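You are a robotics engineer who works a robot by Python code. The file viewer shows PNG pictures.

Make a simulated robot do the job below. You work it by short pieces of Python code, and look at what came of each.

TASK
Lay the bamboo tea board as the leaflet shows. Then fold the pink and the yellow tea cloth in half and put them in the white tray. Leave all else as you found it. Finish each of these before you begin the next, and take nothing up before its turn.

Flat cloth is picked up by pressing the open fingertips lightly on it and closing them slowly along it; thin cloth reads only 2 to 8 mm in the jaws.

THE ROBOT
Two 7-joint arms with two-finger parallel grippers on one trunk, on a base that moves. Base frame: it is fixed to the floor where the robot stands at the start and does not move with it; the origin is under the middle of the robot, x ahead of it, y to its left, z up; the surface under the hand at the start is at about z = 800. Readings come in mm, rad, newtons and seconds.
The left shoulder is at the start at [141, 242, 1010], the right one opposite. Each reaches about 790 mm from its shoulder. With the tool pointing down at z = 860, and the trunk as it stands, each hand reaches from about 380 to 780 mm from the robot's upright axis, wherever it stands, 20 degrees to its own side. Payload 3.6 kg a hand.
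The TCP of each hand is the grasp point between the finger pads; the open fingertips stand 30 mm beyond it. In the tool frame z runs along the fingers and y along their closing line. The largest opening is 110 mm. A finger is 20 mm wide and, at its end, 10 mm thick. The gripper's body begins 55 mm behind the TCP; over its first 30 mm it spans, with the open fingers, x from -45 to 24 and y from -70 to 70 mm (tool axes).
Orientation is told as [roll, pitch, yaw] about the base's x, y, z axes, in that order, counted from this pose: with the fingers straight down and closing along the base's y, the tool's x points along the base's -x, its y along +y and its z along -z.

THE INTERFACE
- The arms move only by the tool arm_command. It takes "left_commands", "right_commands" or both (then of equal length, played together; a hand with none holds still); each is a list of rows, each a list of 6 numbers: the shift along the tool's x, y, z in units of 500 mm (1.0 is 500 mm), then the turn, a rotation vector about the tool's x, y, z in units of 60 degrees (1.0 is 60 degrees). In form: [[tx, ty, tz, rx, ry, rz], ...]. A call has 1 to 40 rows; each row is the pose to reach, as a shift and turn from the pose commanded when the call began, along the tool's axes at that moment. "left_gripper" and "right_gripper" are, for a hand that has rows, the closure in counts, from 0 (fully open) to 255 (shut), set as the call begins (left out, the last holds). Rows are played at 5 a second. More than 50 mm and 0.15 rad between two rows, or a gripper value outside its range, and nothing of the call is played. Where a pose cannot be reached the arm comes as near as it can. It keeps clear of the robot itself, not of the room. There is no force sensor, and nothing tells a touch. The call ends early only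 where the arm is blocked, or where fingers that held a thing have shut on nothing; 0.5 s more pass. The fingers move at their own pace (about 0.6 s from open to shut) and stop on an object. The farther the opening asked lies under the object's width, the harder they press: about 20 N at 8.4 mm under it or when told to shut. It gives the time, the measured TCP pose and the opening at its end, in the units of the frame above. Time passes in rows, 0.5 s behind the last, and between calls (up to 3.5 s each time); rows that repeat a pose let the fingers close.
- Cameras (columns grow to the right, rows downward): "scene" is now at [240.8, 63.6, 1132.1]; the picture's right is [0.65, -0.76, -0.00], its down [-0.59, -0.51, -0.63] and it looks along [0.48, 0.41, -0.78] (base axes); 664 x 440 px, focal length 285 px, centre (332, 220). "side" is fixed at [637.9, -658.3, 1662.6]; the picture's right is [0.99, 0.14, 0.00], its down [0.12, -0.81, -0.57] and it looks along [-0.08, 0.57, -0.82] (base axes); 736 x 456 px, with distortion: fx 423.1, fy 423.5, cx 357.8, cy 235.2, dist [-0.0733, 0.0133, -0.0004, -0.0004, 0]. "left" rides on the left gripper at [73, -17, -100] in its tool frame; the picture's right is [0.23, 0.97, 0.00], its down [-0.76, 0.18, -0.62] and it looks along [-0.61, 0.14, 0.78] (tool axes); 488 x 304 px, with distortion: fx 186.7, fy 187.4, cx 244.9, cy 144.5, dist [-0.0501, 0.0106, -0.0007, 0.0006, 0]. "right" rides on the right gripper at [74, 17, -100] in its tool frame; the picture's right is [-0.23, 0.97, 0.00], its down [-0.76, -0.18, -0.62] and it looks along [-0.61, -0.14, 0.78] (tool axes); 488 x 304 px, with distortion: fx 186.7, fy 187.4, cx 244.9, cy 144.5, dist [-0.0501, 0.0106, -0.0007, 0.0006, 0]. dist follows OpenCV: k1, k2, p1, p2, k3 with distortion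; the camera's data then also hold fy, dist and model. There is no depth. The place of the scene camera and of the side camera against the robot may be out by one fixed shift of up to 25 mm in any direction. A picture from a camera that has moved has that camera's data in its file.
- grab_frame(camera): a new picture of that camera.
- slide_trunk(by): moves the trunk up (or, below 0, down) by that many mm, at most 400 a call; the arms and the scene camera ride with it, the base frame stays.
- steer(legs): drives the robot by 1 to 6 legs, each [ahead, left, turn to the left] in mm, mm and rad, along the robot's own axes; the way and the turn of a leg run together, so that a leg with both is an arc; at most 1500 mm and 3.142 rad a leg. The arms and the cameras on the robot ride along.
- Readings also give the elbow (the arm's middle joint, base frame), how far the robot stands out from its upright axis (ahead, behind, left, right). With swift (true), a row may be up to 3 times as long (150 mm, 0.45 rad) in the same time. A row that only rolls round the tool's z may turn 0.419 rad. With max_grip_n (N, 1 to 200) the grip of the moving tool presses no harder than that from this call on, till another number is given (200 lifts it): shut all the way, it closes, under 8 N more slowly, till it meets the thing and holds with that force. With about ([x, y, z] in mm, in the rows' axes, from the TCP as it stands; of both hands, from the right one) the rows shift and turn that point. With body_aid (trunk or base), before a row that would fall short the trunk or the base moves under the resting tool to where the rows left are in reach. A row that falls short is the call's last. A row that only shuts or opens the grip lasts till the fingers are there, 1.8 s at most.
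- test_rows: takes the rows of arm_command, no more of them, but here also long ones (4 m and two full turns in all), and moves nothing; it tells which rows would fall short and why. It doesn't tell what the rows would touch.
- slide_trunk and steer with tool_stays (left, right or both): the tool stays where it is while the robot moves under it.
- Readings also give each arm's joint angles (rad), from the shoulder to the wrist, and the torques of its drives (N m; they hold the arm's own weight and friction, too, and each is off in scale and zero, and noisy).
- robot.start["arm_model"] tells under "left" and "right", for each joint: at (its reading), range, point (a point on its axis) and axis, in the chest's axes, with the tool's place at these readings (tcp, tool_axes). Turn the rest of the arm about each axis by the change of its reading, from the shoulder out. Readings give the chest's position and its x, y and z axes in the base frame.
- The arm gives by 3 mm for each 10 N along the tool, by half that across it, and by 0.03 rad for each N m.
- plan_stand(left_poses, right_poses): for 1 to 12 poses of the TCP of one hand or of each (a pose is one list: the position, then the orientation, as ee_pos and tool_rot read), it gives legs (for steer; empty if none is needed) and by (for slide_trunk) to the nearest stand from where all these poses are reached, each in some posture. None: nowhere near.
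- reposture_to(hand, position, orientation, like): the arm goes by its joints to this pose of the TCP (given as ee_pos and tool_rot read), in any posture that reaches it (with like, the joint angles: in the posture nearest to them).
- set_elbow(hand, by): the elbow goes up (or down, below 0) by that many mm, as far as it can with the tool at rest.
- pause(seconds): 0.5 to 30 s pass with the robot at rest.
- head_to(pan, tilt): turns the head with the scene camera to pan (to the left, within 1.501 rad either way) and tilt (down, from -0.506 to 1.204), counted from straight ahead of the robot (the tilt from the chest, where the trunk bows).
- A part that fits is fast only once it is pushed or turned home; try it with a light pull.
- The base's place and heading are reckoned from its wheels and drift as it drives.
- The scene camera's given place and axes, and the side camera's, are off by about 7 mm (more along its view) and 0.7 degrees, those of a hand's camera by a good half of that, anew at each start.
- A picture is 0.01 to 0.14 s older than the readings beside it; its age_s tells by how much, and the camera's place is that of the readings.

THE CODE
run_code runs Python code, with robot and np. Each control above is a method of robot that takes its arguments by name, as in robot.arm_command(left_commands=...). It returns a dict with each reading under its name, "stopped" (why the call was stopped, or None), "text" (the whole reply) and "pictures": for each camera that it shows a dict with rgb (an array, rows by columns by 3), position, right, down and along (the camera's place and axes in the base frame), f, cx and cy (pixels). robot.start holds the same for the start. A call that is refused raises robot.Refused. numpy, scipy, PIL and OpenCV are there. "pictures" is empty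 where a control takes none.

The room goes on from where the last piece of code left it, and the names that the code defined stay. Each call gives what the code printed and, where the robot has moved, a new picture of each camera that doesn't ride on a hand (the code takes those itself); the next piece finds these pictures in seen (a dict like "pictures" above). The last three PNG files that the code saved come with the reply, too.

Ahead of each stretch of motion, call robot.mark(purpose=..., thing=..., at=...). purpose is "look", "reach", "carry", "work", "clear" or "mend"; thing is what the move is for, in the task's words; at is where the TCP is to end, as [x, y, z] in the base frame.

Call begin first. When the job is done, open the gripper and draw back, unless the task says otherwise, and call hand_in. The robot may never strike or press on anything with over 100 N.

Request:
begin()

```text
The code runs in /workdir/runs/start0.
time_s: 0.0
left_ee_pos: [376.9, 423.7, 968.2]
left_tool_rot: [-0.007, -0.003, -0.003]
left_gripper_width: 109.9
left_joint angles: [0.771, 2.152, -0.244, 2.168, 2.69, -1.763, 0.911]
left_joint torques: [4.53, 8.84, 5.01, -2.76, -0.03, 0.04, 0.07]
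left_elbow: [97.9, 506.0, 1172.0]
right_ee_pos: [577.4, -380.1, 1027.0]
right_tool_rot: [0.002, -0.003, -0.002]
right_gripper_width: 109.9
right_joint angles: [2.44, 0.932, -1.696, 1.368, -2.285, 2.477, 2.639]
right_joint torques: [11.49, -4.11, 6.58, -0.21, 0.12, 0.33, 0.03]
right_elbow: [324.1, -475.2, 1112.1]
trunk travel left (down, up): [-130.0, 633.0]
robot x, y, heading: [-0.8, 2.5, -0.002]
stands out: [630.0, 280.0, 580.0, 540.0]
chest position: [122.5, 0.1, 1016.3]
chest axes: [[0.9408, 0.0, -0.339], [0.0, 1.0, 0.0], [0.339, 0.0, 0.9408]]
head pan, tilt: [0.714, 0.888]
at 0 s; pictures: scene, side
```

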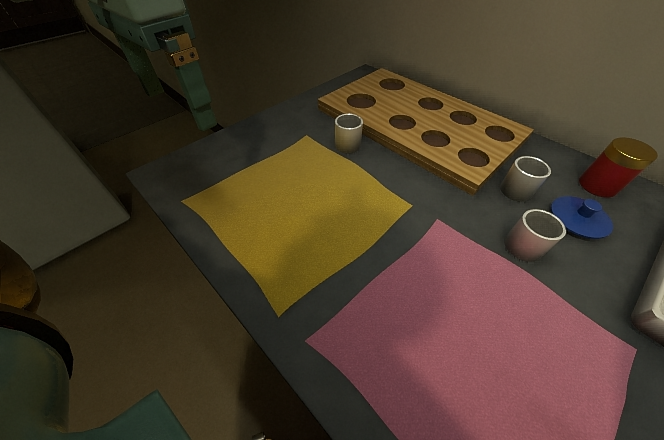

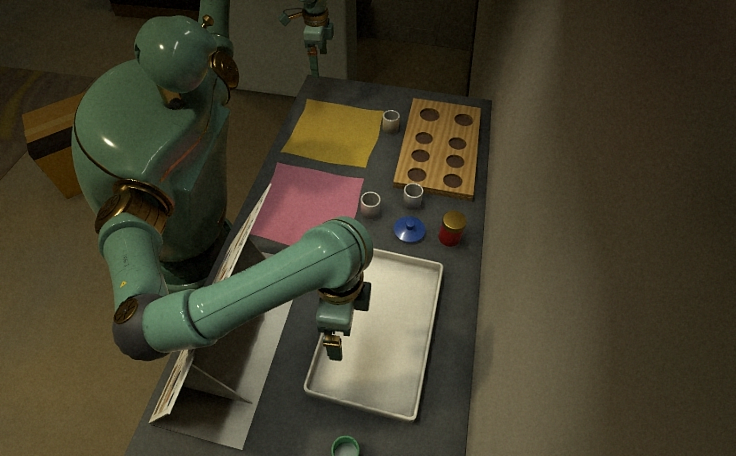

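```python
from PIL import Image
import cv2, json
print(robot.start.keys())
print(robot.start["text"] if "text" in robot.start else "")
def save(p,name,s=2):
    im=Image.fromarray(p['rgb']); im=im.resize((im.width*s,im.height*s),Image.LANCZOS); im.save(name)
P={}
for c in ['scene','side','left','right']:
    r=robot.grab_frame(camera=c)
    P[c]=r['pictures'][c]
    print(c,{k:v for k,v in P[c].items() if k!='rgb'})
save(P['side'],'side.png');save(P['left'],'l.png');save(P['right'],'r.png')
print(robot.start['arm_model'])
```

```text
dict_keys(['stopped', 'text', 'time_s', 'left_ee_pos', 'left_tool_rot', 'left_gripper_width', 'left_joint angles', 'left_joint torques', 'left_elbow', 'right_ee_pos', 'right_tool_rot', 'right_gripper_width', 'right_joint angles', 'right_joint torques', 'right_elbow', 'trunk travel left (down, up)', 'robot x, y, heading', 'stands out', 'chest position', 'chest axes', 'head pan, tilt', 'pictures', 'arm_model'])
time_s: 0.0
left_ee_pos: [376.9, 423.7, 968.2]
left_tool_rot: [-0.007, -0.003, -0.003]
left_gripper_width: 109.9
left_joint angles: [0.771, 2.152, -0.244, 2.168, 2.69, -1.763, 0.911]
left_joint torques: [4.53, 8.84, 5.01, -2.76, -0.03, 0.04, 0.07]
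left_elbow: [97.9, 506.0, 1172.0]
right_ee_pos: [577.4, -380.1, 1027.0]
right_tool_rot: [0.002, -0.003, -0.002]
right_gripper_width: 109.9
right_joint angles: [2.44, 0.932, -1.696, 1.368, -2.285, 2.477, 2.639]
right_joint torques: [11.49, -4.11, 6.58, -0.21, 0.12, 0.33, 0.03]
right_elbow: [324.1, -475.2, 1112.1]
trunk travel left (down, up): [-130.0, 633.0]
robot x, y, heading: [-0.8, 2.5, -0.002]
stands out: [630.0, 280.0, 580.0, 540.0]
chest position: [122.5, 0.1, 1016.3]
chest axes: [[0.9408, 0.0, -0.339], [0.0, 1.0, 0.0], [0.339, 0.0, 0.9408]]
head pan, tilt: [0.714, 0.888]
scene {'position': array([ 240.8,   63.6, 1132.1]), 'right': array([ 6.549e-01, -7.558e-01, -4.000e-04]), 'down': array([-0.587 , -0.5083, -0.6301]), 'along': array([ 0.476 ,  0.4129, -0.7765]), 'f': 285.1, 'cx': 332.0, 'cy': 220.0, 'age_s': 0.037}
side {'position': array([ 637.9, -658.3, 1662.6]), 'right': array([0.9899, 0.142 , 0.    ]), 'down': array([ 0.1165, -0.8123, -0.5714]), 'along': array([-0.0811,  0.5657, -0.8206]), 'f': 423.1, 'cx': 357.8, 'cy': 235.2, 'fy': 423.5, 'dist': array([-0.0733,  0.0133, -0.0004, -0.0004,  0.    ]), 'model': 'radial', 'age_s': 0.048}
left {'position': array([ 303.3,  407.3, 1068.6]), 'right': array([-0.2243,  0.9745, -0.0066]), 'down': array([0.7596, 0.1791, 0.6251]), 'along': array([ 0.6104,  0.1353, -0.7805]), 'f': 186.7, 'cx': 244.9, 'cy': 144.5, 'fy': 187.4, 'dist': array([-0.0501,  0.0106, -0.0007,  0.0006,  0.    ]), 'model': 'radial', 'age_s': 0.04}
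right {'position': array([ 503.3, -362.5, 1126.8]), 'right': array([0.2276, 0.9737, 0.0036]), 'down': array([ 0.759 , -0.1797,  0.6258]), 'along': array([ 0.61  , -0.1397, -0.78  ]), 'f': 186.7, 'cx': 244.9, 'cy': 144.5, 'fy': 187.4, 'dist': array([-0.0501,  0.0106, -0.0007,  0.0006,  0.    ]), 'model': 'radial', 'age_s': 0.021}
{'left': {'at': [0.77144, 2.15217, -0.2447, 2.16805, 2.68938, -1.76208, 0.91141], 'range': [[-1.15192, 2.96706], [-0.40143, 2.56563], [-2.56563, 2.56563], [0.03491, 2.51327], [-2.86234, 2.86234], [-2.86234, 2.86234], [-3.00197, 3.00197]], 'point': [[19.3, 173.7, 0.1], [19.3, 241.7, 0.1], [-16.6, 319.9, 36.9], [-75.9, 506.3, 138.4], [12.2, 495.5, 176.7], [189.8, 424.9, 219.5], [208.7, 424.6, 167.8]], 'axis': [[0.0, -1.0, 0.0], [0.7165, 0.0, 0.6976], [0.3831, -0.8357, -0.3935], [0.392, 0.5329, -0.7499], [-0.907, 0.36, -0.2184], [-0.8171, -0.5247, 0.2386], [-0.3421, 0.0068, 0.9396]], 'slides': [False, False, False, False, False, False, False], 'tcp': [254.9, 423.7, 41.0], 'tool_axes': [[-0.9396, 0.0033, -0.3421], [0.0055, 1.0, -0.0053], [0.3421, -0.0068, -0.9396]]}, 'right': {'at': [2.44014, 0.93166, -1.69663, 1.36921, -2.28516, 2.47697, 2.63841], 'range': [[-1.15192, 2.96706], [-0.40143, 2.56563], [-2.56563, 2.56563], [0.03491, 2.51327], [-2.86234, 2.86234], [-2.86234, 2.86234], [-3.00197, 3.00197]], 'point': [[19.3, -173.7, 0.1], [19.3, -241.7, 0.1], [55.3, -316.9, 42.8], [157.1, -474.9, 157.7], [226.6, -462.6, 223.7], [358.6, -380.6, 342.9], [377.5, -380.4, 291.2]], 'axis': [[0.0, -1.0, 0.0], [0.7643, 0.0, -0.6448], [0.3847, -0.8026, 0.456], [-0.6933, 0.0749, 0.7167], [0.6741, 0.4191, 0.6082], [0.5637, 0.7592, -0.3255], [0.3422, 0.0019, -0.9396]], 'slides': [False, False, False, False, False, False, False], 'tcp': [423.7, -380.2, 164.3], 'tool_axes':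 [[-0.9396, 0.0009, -0.3422], [0.0002, 1.0, 0.0021], [0.3422, 0.0019, -0.9396]]}}
at 0 s; pictures: side.png, l.png, r.png
```

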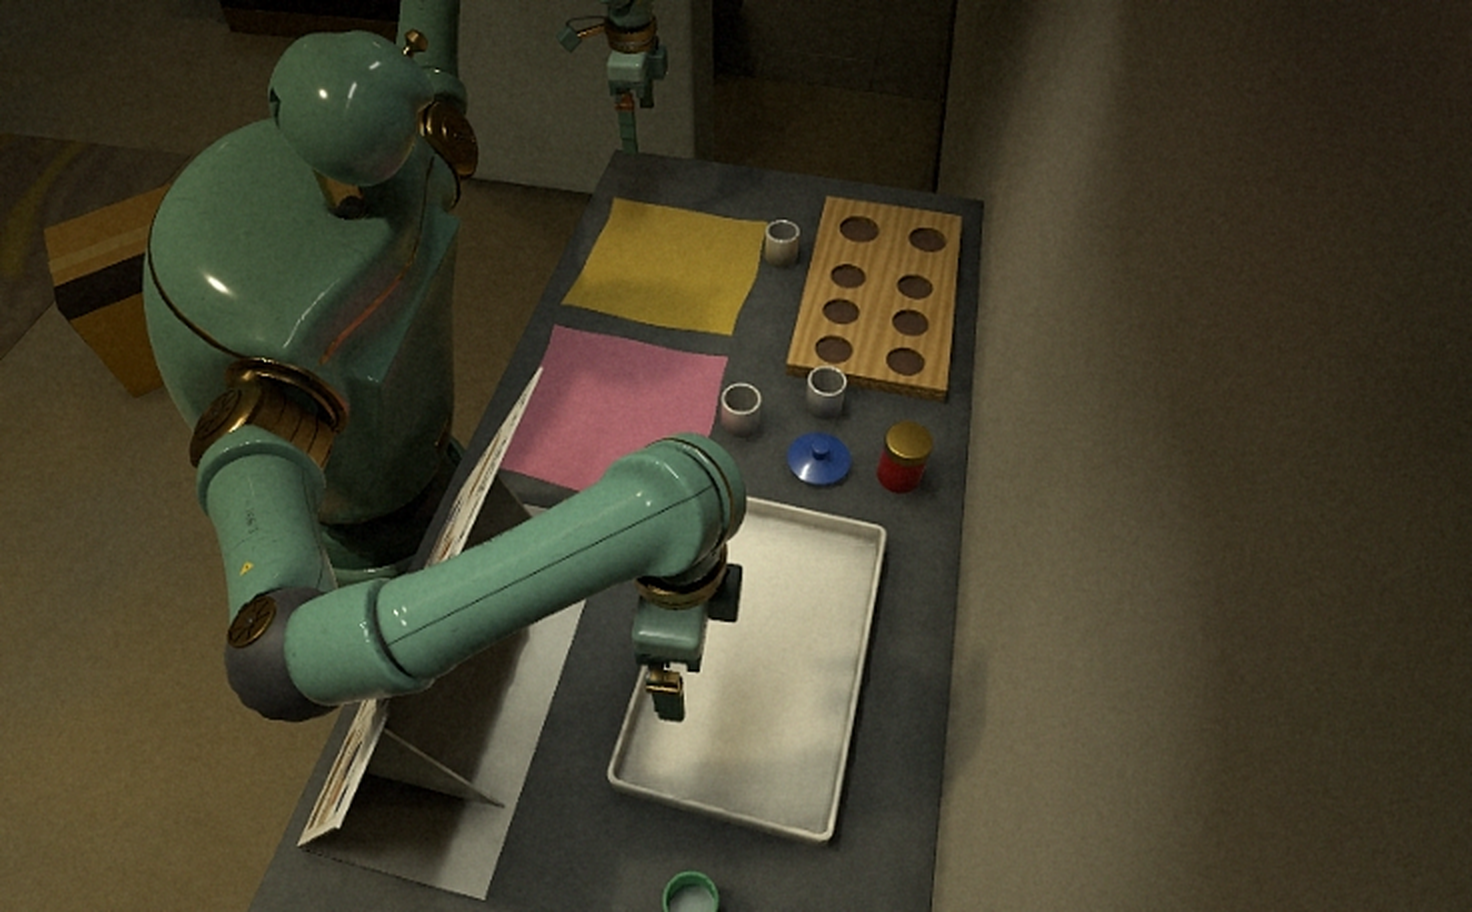

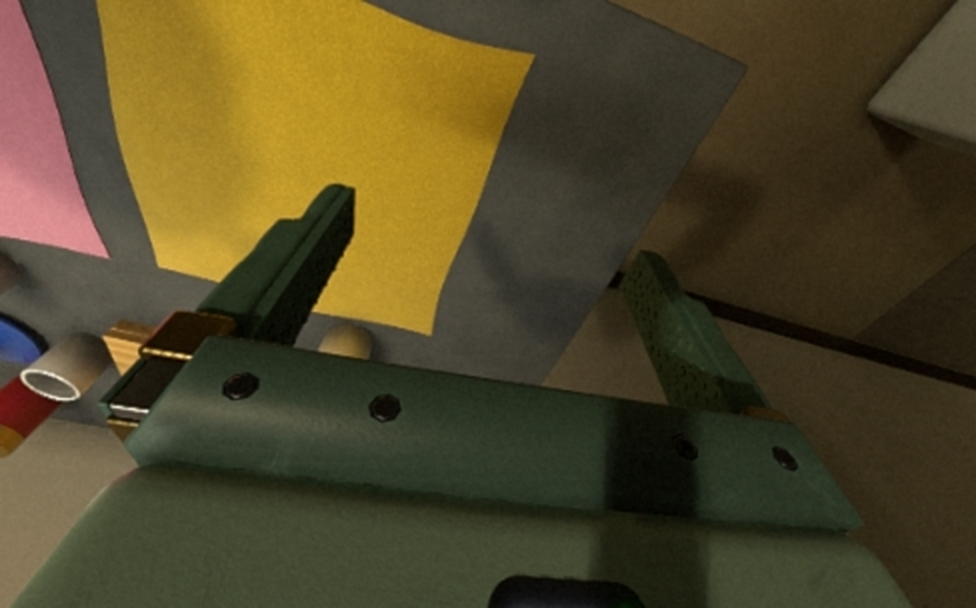

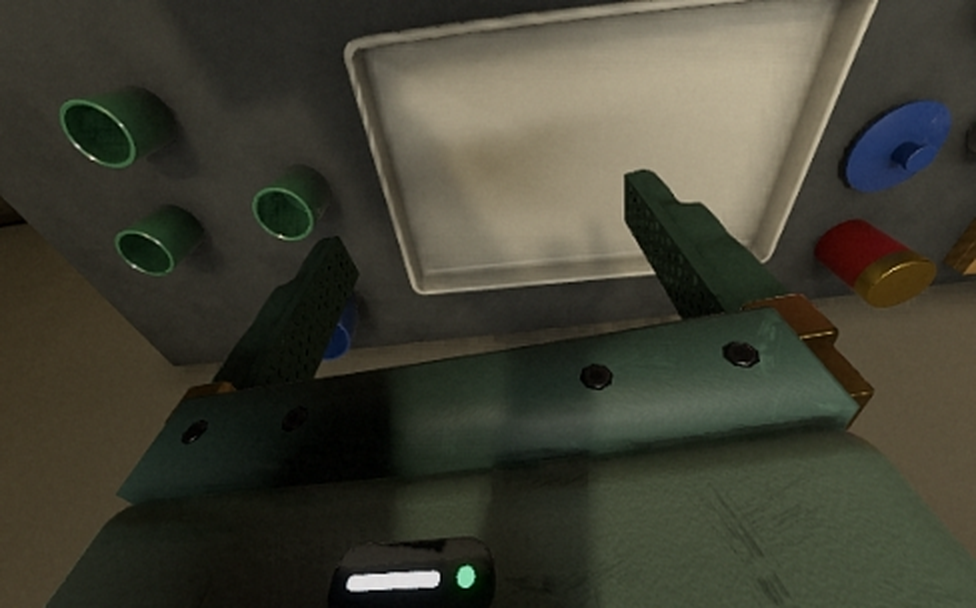

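```python
def ray(p,u,v):
    if 'dist' in p:
        K=np.array([[p['f'],0,p['cx']],[0,p['fy'],p['cy']],[0,0,1]])
        x,y=cv2.undistortPoints(np.array([[[u,v]]],float),K,np.array(p['dist']))[0,0]
    else:
        x,y=(u-p['cx'])/p['f'],(v-p['cy'])/p['f']
    d=np.array(p['along'])+x*np.array(p['right'])+y*np.array(p['down'])
    return np.array(p['position'],float),d/np.linalg.norm(d)
def onz(p,u,v,z=800):
    o,d=ray(p,u,v); return o+d*(z-o[2])/d[2]
def proj(p,X):
    X=np.array(X,float)-np.array(p['position'])
    c=np.array([X@p['right'],X@p['down'],X@p['along']])
    x,y=c[0]/c[2],c[1]/c[2]
    if 'dist' in p:
        k1,k2,p1,p2,k3=p['dist'];r2=x*x+y*y;s=1+k1*r2+k2*r2*r2+k3*r2**3
        x,y=x*s+2*p1*x*y+p2*(r2+2*x*x),y*s+p1*(r2+2*y*y)+2*p2*x*y
        return np.array([p['cx']+p['f']*x,p['cy']+p['fy']*y])
    return np.array([p['cx']+p['f']*x,p['cy']+p['f']*y])
def tri(obs):
    A=np.zeros((3,3));b=np.zeros(3);rs=[]
    for p,u,v in obs:
        o,d=ray(p,u,v);M=np.eye(3)-np.outer(d,d);A+=M;b+=M@o;rs.append((o,M))
    X=np.linalg.solve(A,b)
    return X,[round(float(np.linalg.norm(M@(X-o))),1) for o,M in rs]
np.set_printoptions(precision=1,suppress=True)
S0=P['scene'];D0=P['side'];R0=P['right'];L0=P['left']
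for n,uv in dict(lf_near=(150,423),lf_base2=(243,448),lf_base3=(292,301),tbl_fl=(307,76),tbl_bl=(491,100),tbl_f=(126,455),tbl_b=(466,455)).items():
    print(n,onz(D0,*uv))
robot.mark(purpose="look",thing="leaflet",at=[577,-380,1027])
r=robot.head_to(pan=-1.15,tilt=0.6)
print(r['text'])
S1=robot.grab_frame(camera='scene')['pictures']['scene'];save(S1,'s1.png')
```

```text
lf_near [ 215.9 -561.3  800. ]
lf_base2 [ 408.8 -574.7  800. ]
lf_base3 [ 431.7 -263.   800. ]
tbl_fl [287.  566.9 800. ]
tbl_bl [906.  528.2 800. ]
tbl_f [ 192.9 -623.8  800. ]
tbl_b [ 822.5 -527.5  800. ]
time_s: 2.2
left_ee_pos: [376.9, 423.3, 968.4]
left_tool_rot: [-0.007, -0.002, -0.003]
left_gripper_width: 109.9
left_joint angles: [0.77, 2.154, -0.243, 2.168, 2.691, -1.763, 0.913]
left_joint torques: [4.85, 9.02, 5.1, -2.86, -0.04, 0.07, 0.11]
left_elbow: [98.0, 505.9, 1172.9]
right_ee_pos: [577.0, -380.2, 1026.8]
right_tool_rot: [0.002, -0.002, -0.002]
right_gripper_width: 109.9
right_joint angles: [2.44, 0.932, -1.696, 1.37, -2.285, 2.477, 2.639]
right_joint torques: [11.44, -4.48, 6.57, -0.25, 0.12, 0.33, 0.03]
right_elbow: [324.1, -475.2, 1112.1]
trunk travel left (down, up): [-130.0, 633.0]
robot x, y, heading: [-0.8, 2.5, -0.002]
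stands out: [630.0, 280.0, 580.0, 540.0]
chest position: [122.4, 0.1, 1016.3]
chest axes: [[0.9408, 0.0, -0.339], [0.0, 1.0, 0.0], [0.339, 0.0, 0.9408]]
head pan, tilt: [-1.148, 0.602]
at 2 s; pictures: scene, side, s1.png
```

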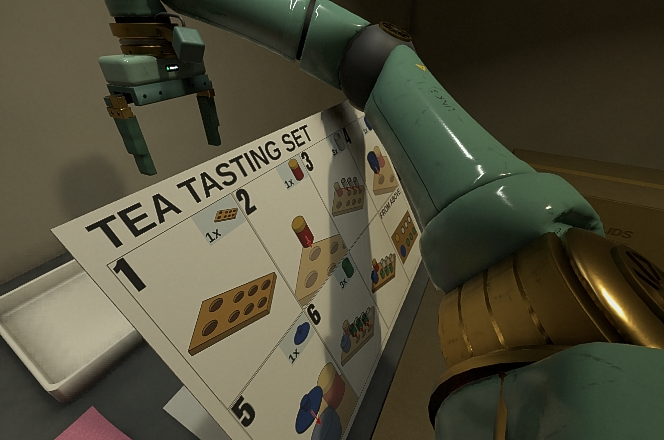

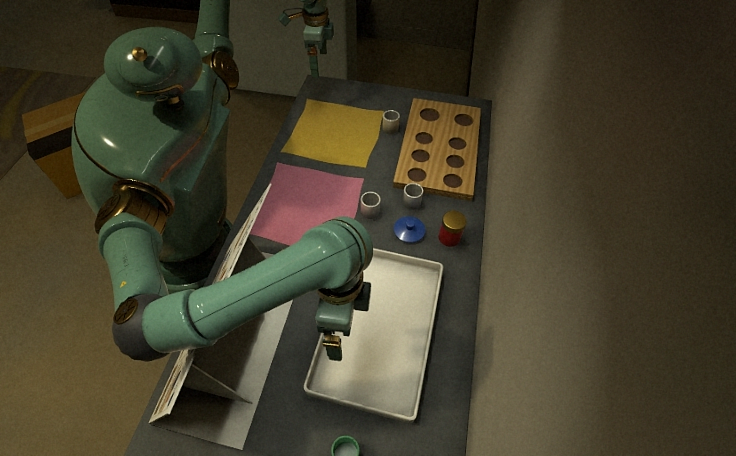

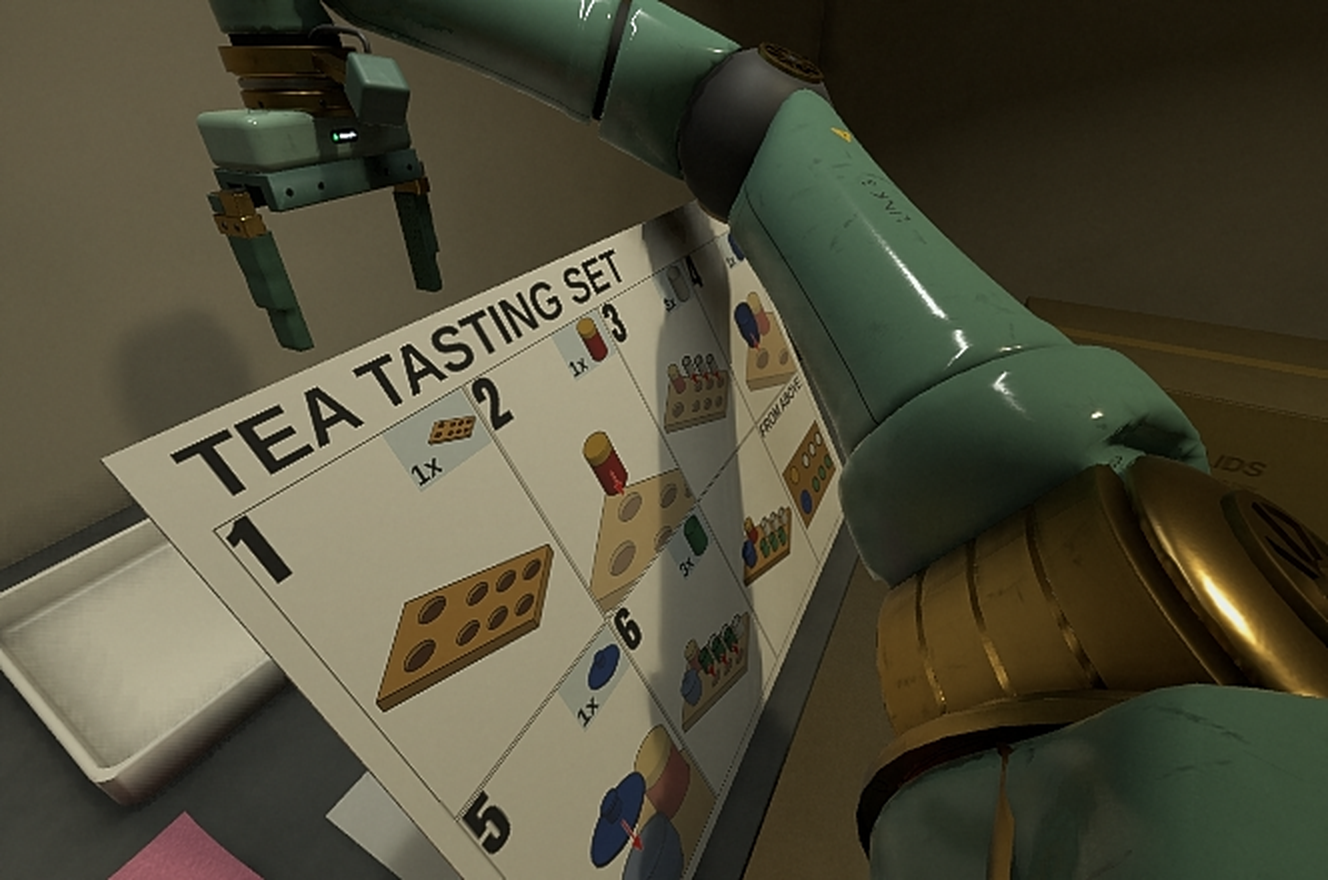

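```python
ims=[robot.grab_frame(camera='scene')['pictures']['scene']['rgb'].astype(float) for i in range(8)]
avg=np.mean(ims,0)
# leaflet corners
TL=tri([(S1,52,229.5),(D0,271,184)]);TR=tri([(S1,347,100),(D0,169,413)])
print(TL,TR)
BR=onz(D0,150,423);print(BR)
TL=TL[0];TR=TR[0]
ex=(TR-TL);W=np.linalg.norm(ex);ex/=W
ey=BR-TR;ey-=ex*(ey@ex);H=np.linalg.norm(ey);ey/=H;print(W,H,ex,ey)
def rect(p,img,O,ex,ey,W,H,s):
    u,v=np.meshgrid(np.arange(int(W*s))/s,np.arange(int(H*s))/s)
    X=O+u[...,None]*ex+v[...,None]*ey-np.array(p['position'])
    z=X@p['along'];x=X@p['right']/z;y=X@p['down']/z
    fy=p.get('fy',p['f'])
    if 'dist' in p:
        k1,k2,p1,p2,k3=p['dist'];r2=x*x+y*y;sc=1+k1*r2+k2*r2*r2
        x,y=x*sc+2*p1*x*y+p2*(r2+2*x*x),y*sc+p1*(r2+2*y*y)+2*p2*x*y
    mx=(p['cx']+p['f']*x).astype(np.float32);my=(p['cy']+fy*y).astype(np.float32)
    mx[z<=0]=-10
    return np.clip(cv2.remap(img.astype(np.float32),mx,my,cv2.INTER_CUBIC),0,255).astype(np.uint8)
o=rect(S1,avg*1.6,TL-20*ex-10*ey,ex,ey,W+60,H+40,3)
Image.fromarray(o).save('lf.png')
Image.fromarray(np.clip(avg*1.7,0,255).astype(np.uint8)[100:380,270:440]).resize((170*5,280*5),Image.LANCZOS).save('lf2.png')
```

```text
(array([ 402.7, -157.1, 1071.1]), [1.0, 1.0]) (array([ 381.8, -569.2, 1066.3]), [14.7, 14.7])
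[ 215.9 -561.3  800. ]
412.63980066495543 313.7807774088363 [-0.1 -1.  -0. ] [-0.5  0.  -0.8]
at 2 s; pictures: lf.png, lf2.png
```

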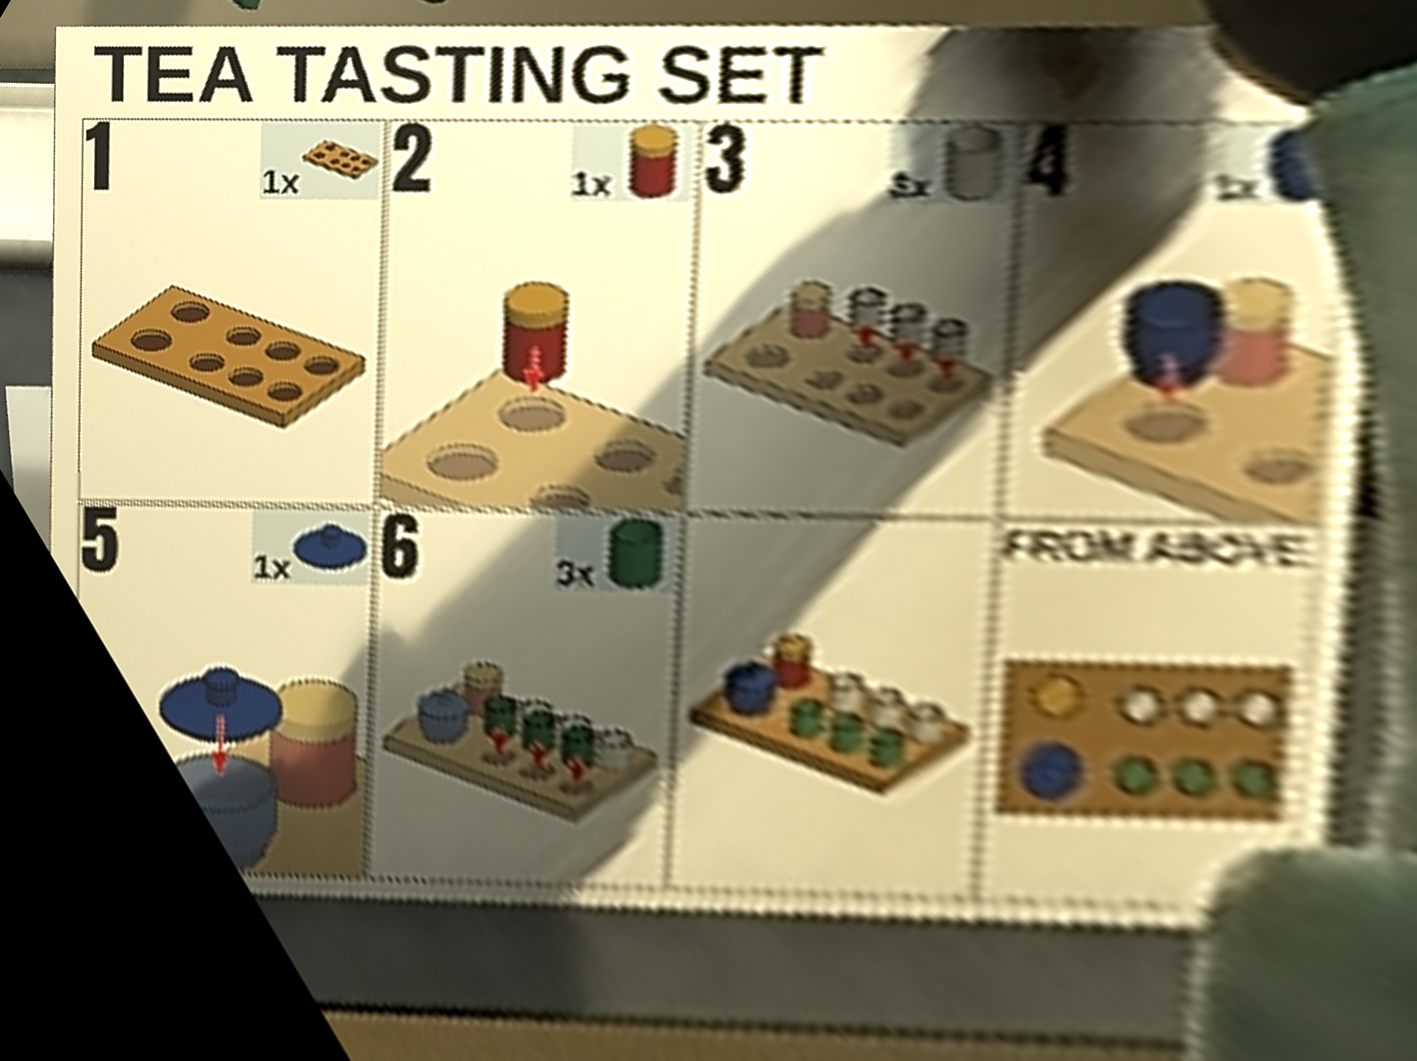

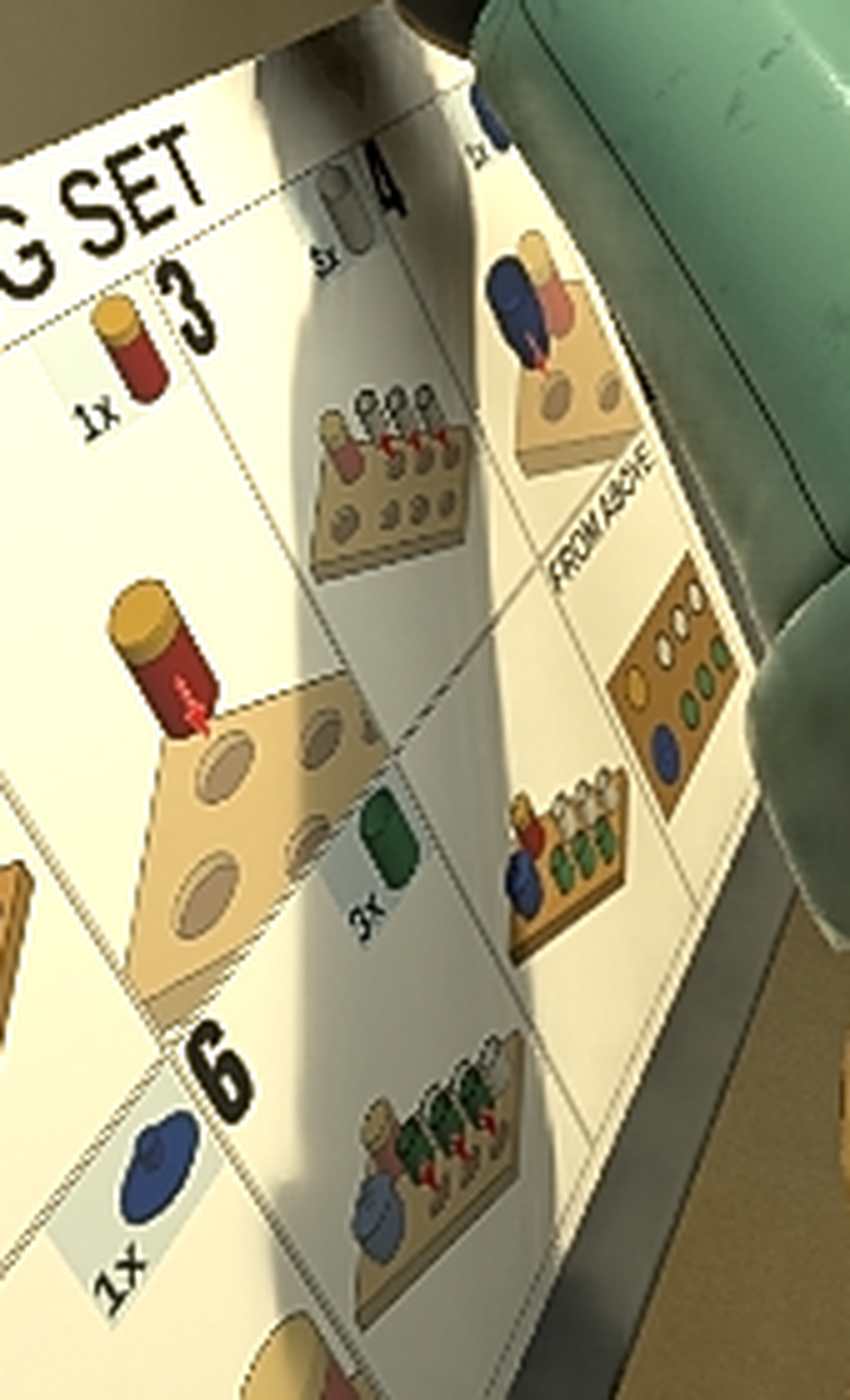

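```python
def avgpic(c,n=6):
    ps=[robot.grab_frame(camera=c)['pictures'][c] for i in range(n)]
    p=dict(ps[-1]);p['rgb']=np.clip(np.mean([q['rgb'].astype(float) for q in ps],0),0,255).astype(np.uint8);return p
from PIL import ImageDraw
def crop(p,box,name,s=4,gain=1.5,pts=None,grid=20,gam=None):
    x0,y0,x1,y1=box
    a=p['rgb'].astype(float)
    a=np.clip(a*gain,0,255) if gam is None else 255*(a/255)**gam
    im=Image.fromarray(a.astype(np.uint8)[y0:y1,x0:x1]);im=im.resize((im.width*s,im.height*s),Image.BICUBIC)
    d=ImageDraw.Draw(im)
    if grid:
      for x in range((x0//grid+1)*grid,x1,grid):
        X=(x-x0+.5)*s;d.line([(X,0),(X,6)],fill='cyan');d.text((X-8,8),str(x),fill='cyan')
        for y in range((y0//grid+1)*grid,y1,grid):
            Y=(y-y0+.5)*s;d.point([(X,Y),(X+1,Y),(X,Y+1),(X-1,Y),(X,Y-1)],fill='cyan')
      for y in range((y0//grid+1)*grid,y1,grid):
        Y=(y-y0+.5)*s;d.line([(0,Y),(6,Y)],fill='cyan');d.text((8,Y-5),str(y),fill='cyan')
    if pts is not None:
        for q in pts:
            X=(q[0]-x0+.5)*s;Y=(q[1]-y0+.5)*s;d.ellipse([X-1,Y-1,X+1,Y+1],fill=(255,0,255))
    im.save(name)
D1=avgpic('side');R1=avgpic('right');L1=avgpic('left')
crop(S0,(300,50,664,290),'a.png',4)
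crop(D1,(260,60,510,270),'b.png',5)
crop(R1,(0,0,488,200),'c.png',3,gain=2)
```

```text
at 2 s; pictures: a.png, b.png, c.png
```

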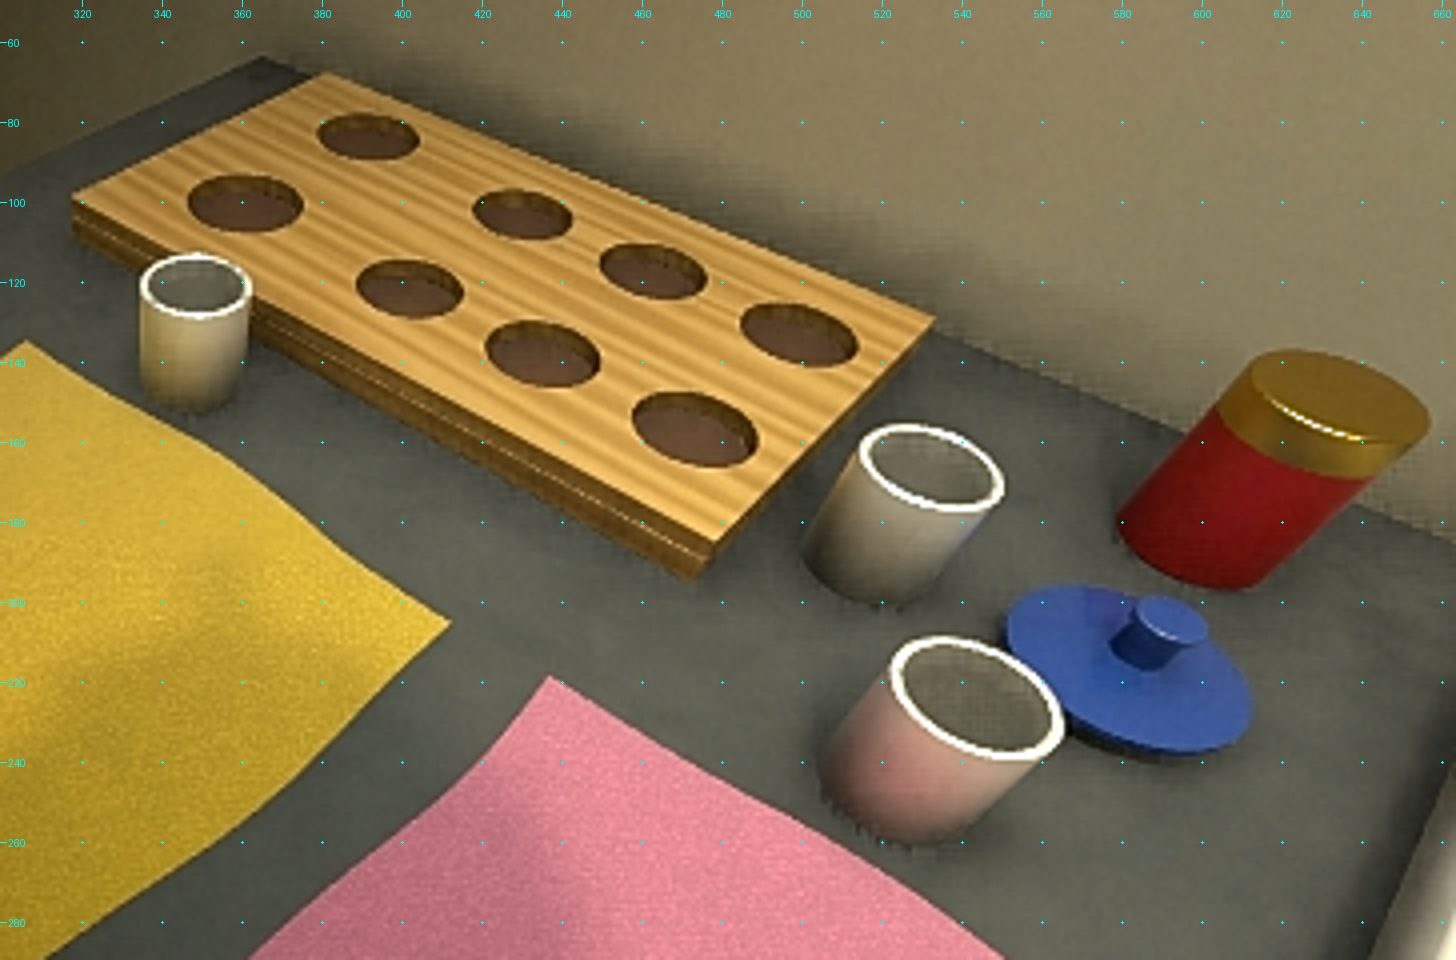

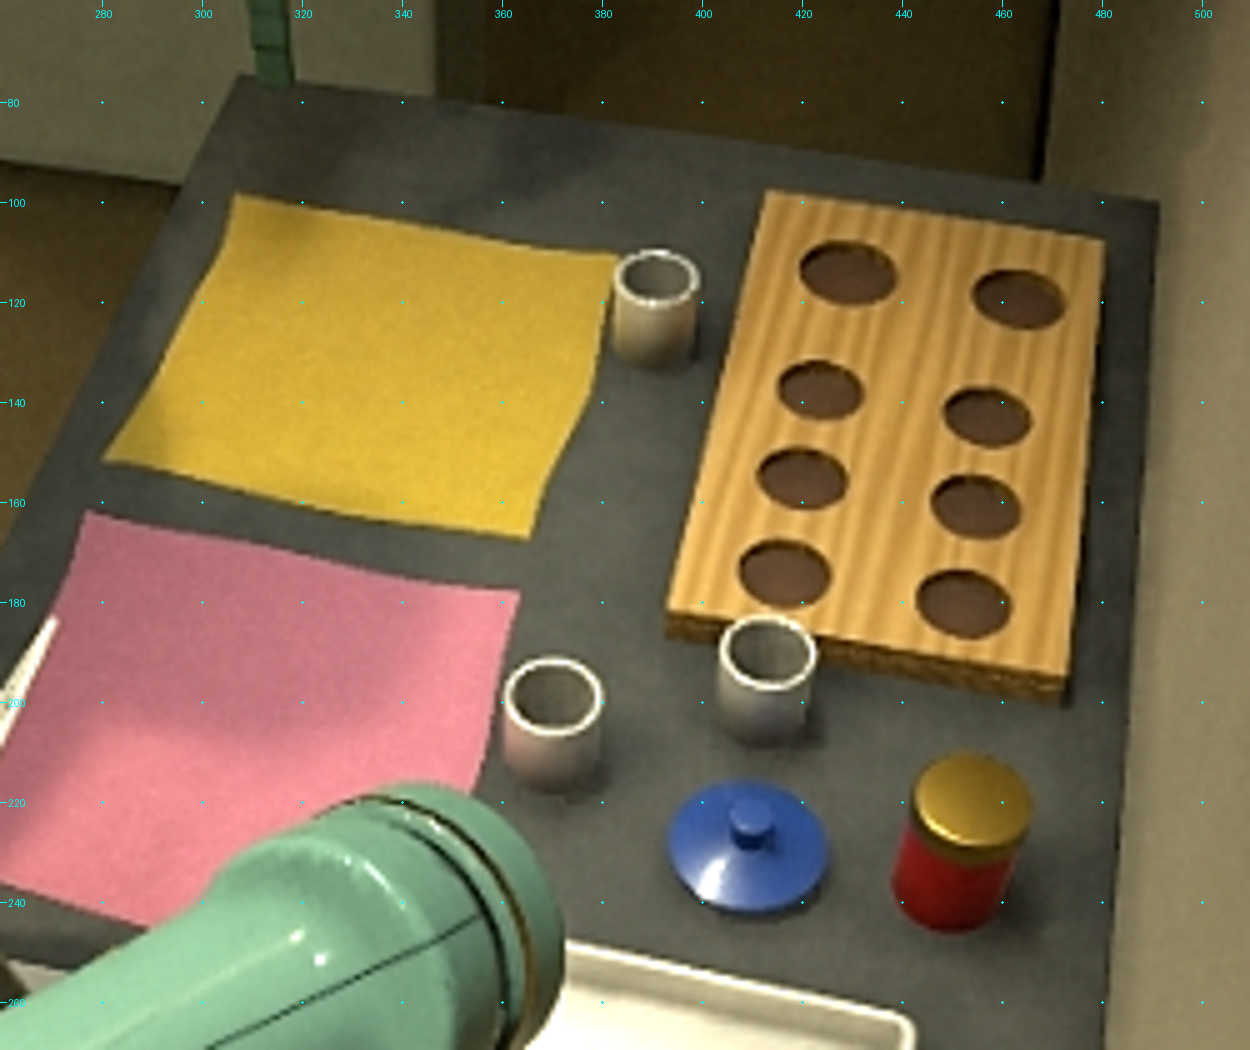

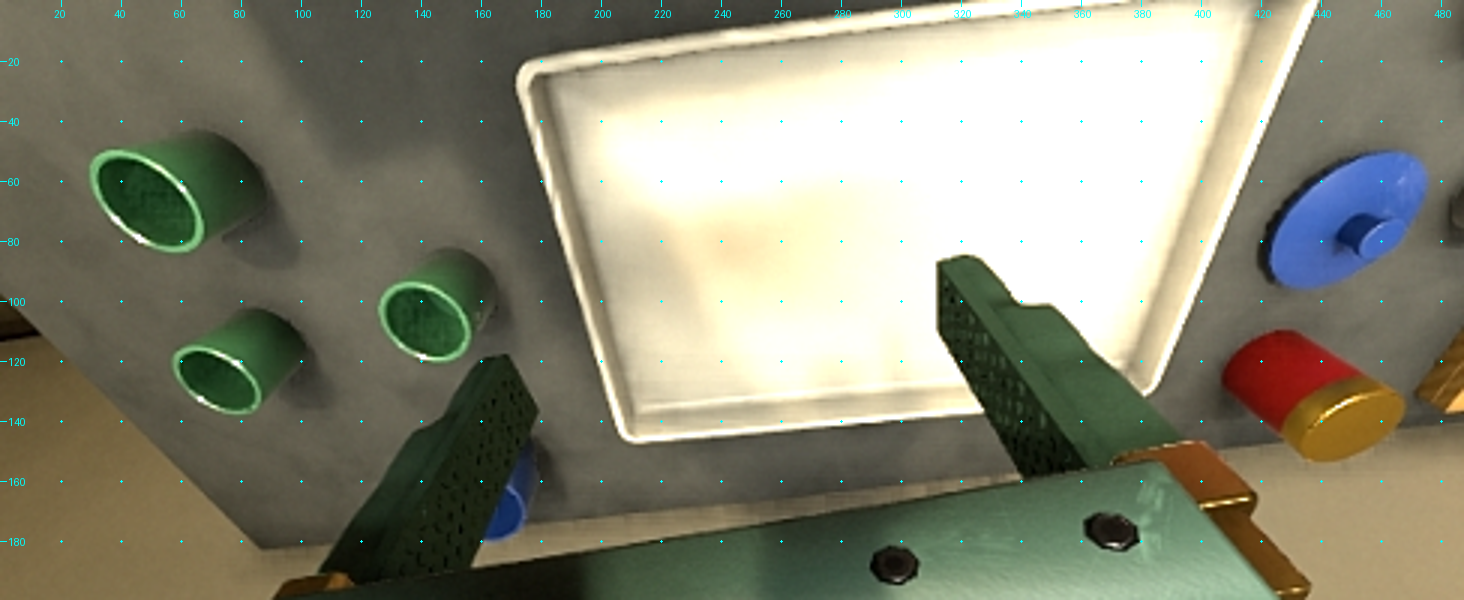

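```python
crop(S0,(110,0,400,340),'a.png',4,gain=2)
crop(L1,(0,0,400,240),'b.png',4,gain=1.6)
crop(D1,(230,230,490,456),'c.png',5,gain=1.3)
```

```text
at 2 s; pictures: a.png, b.png, c.png
```

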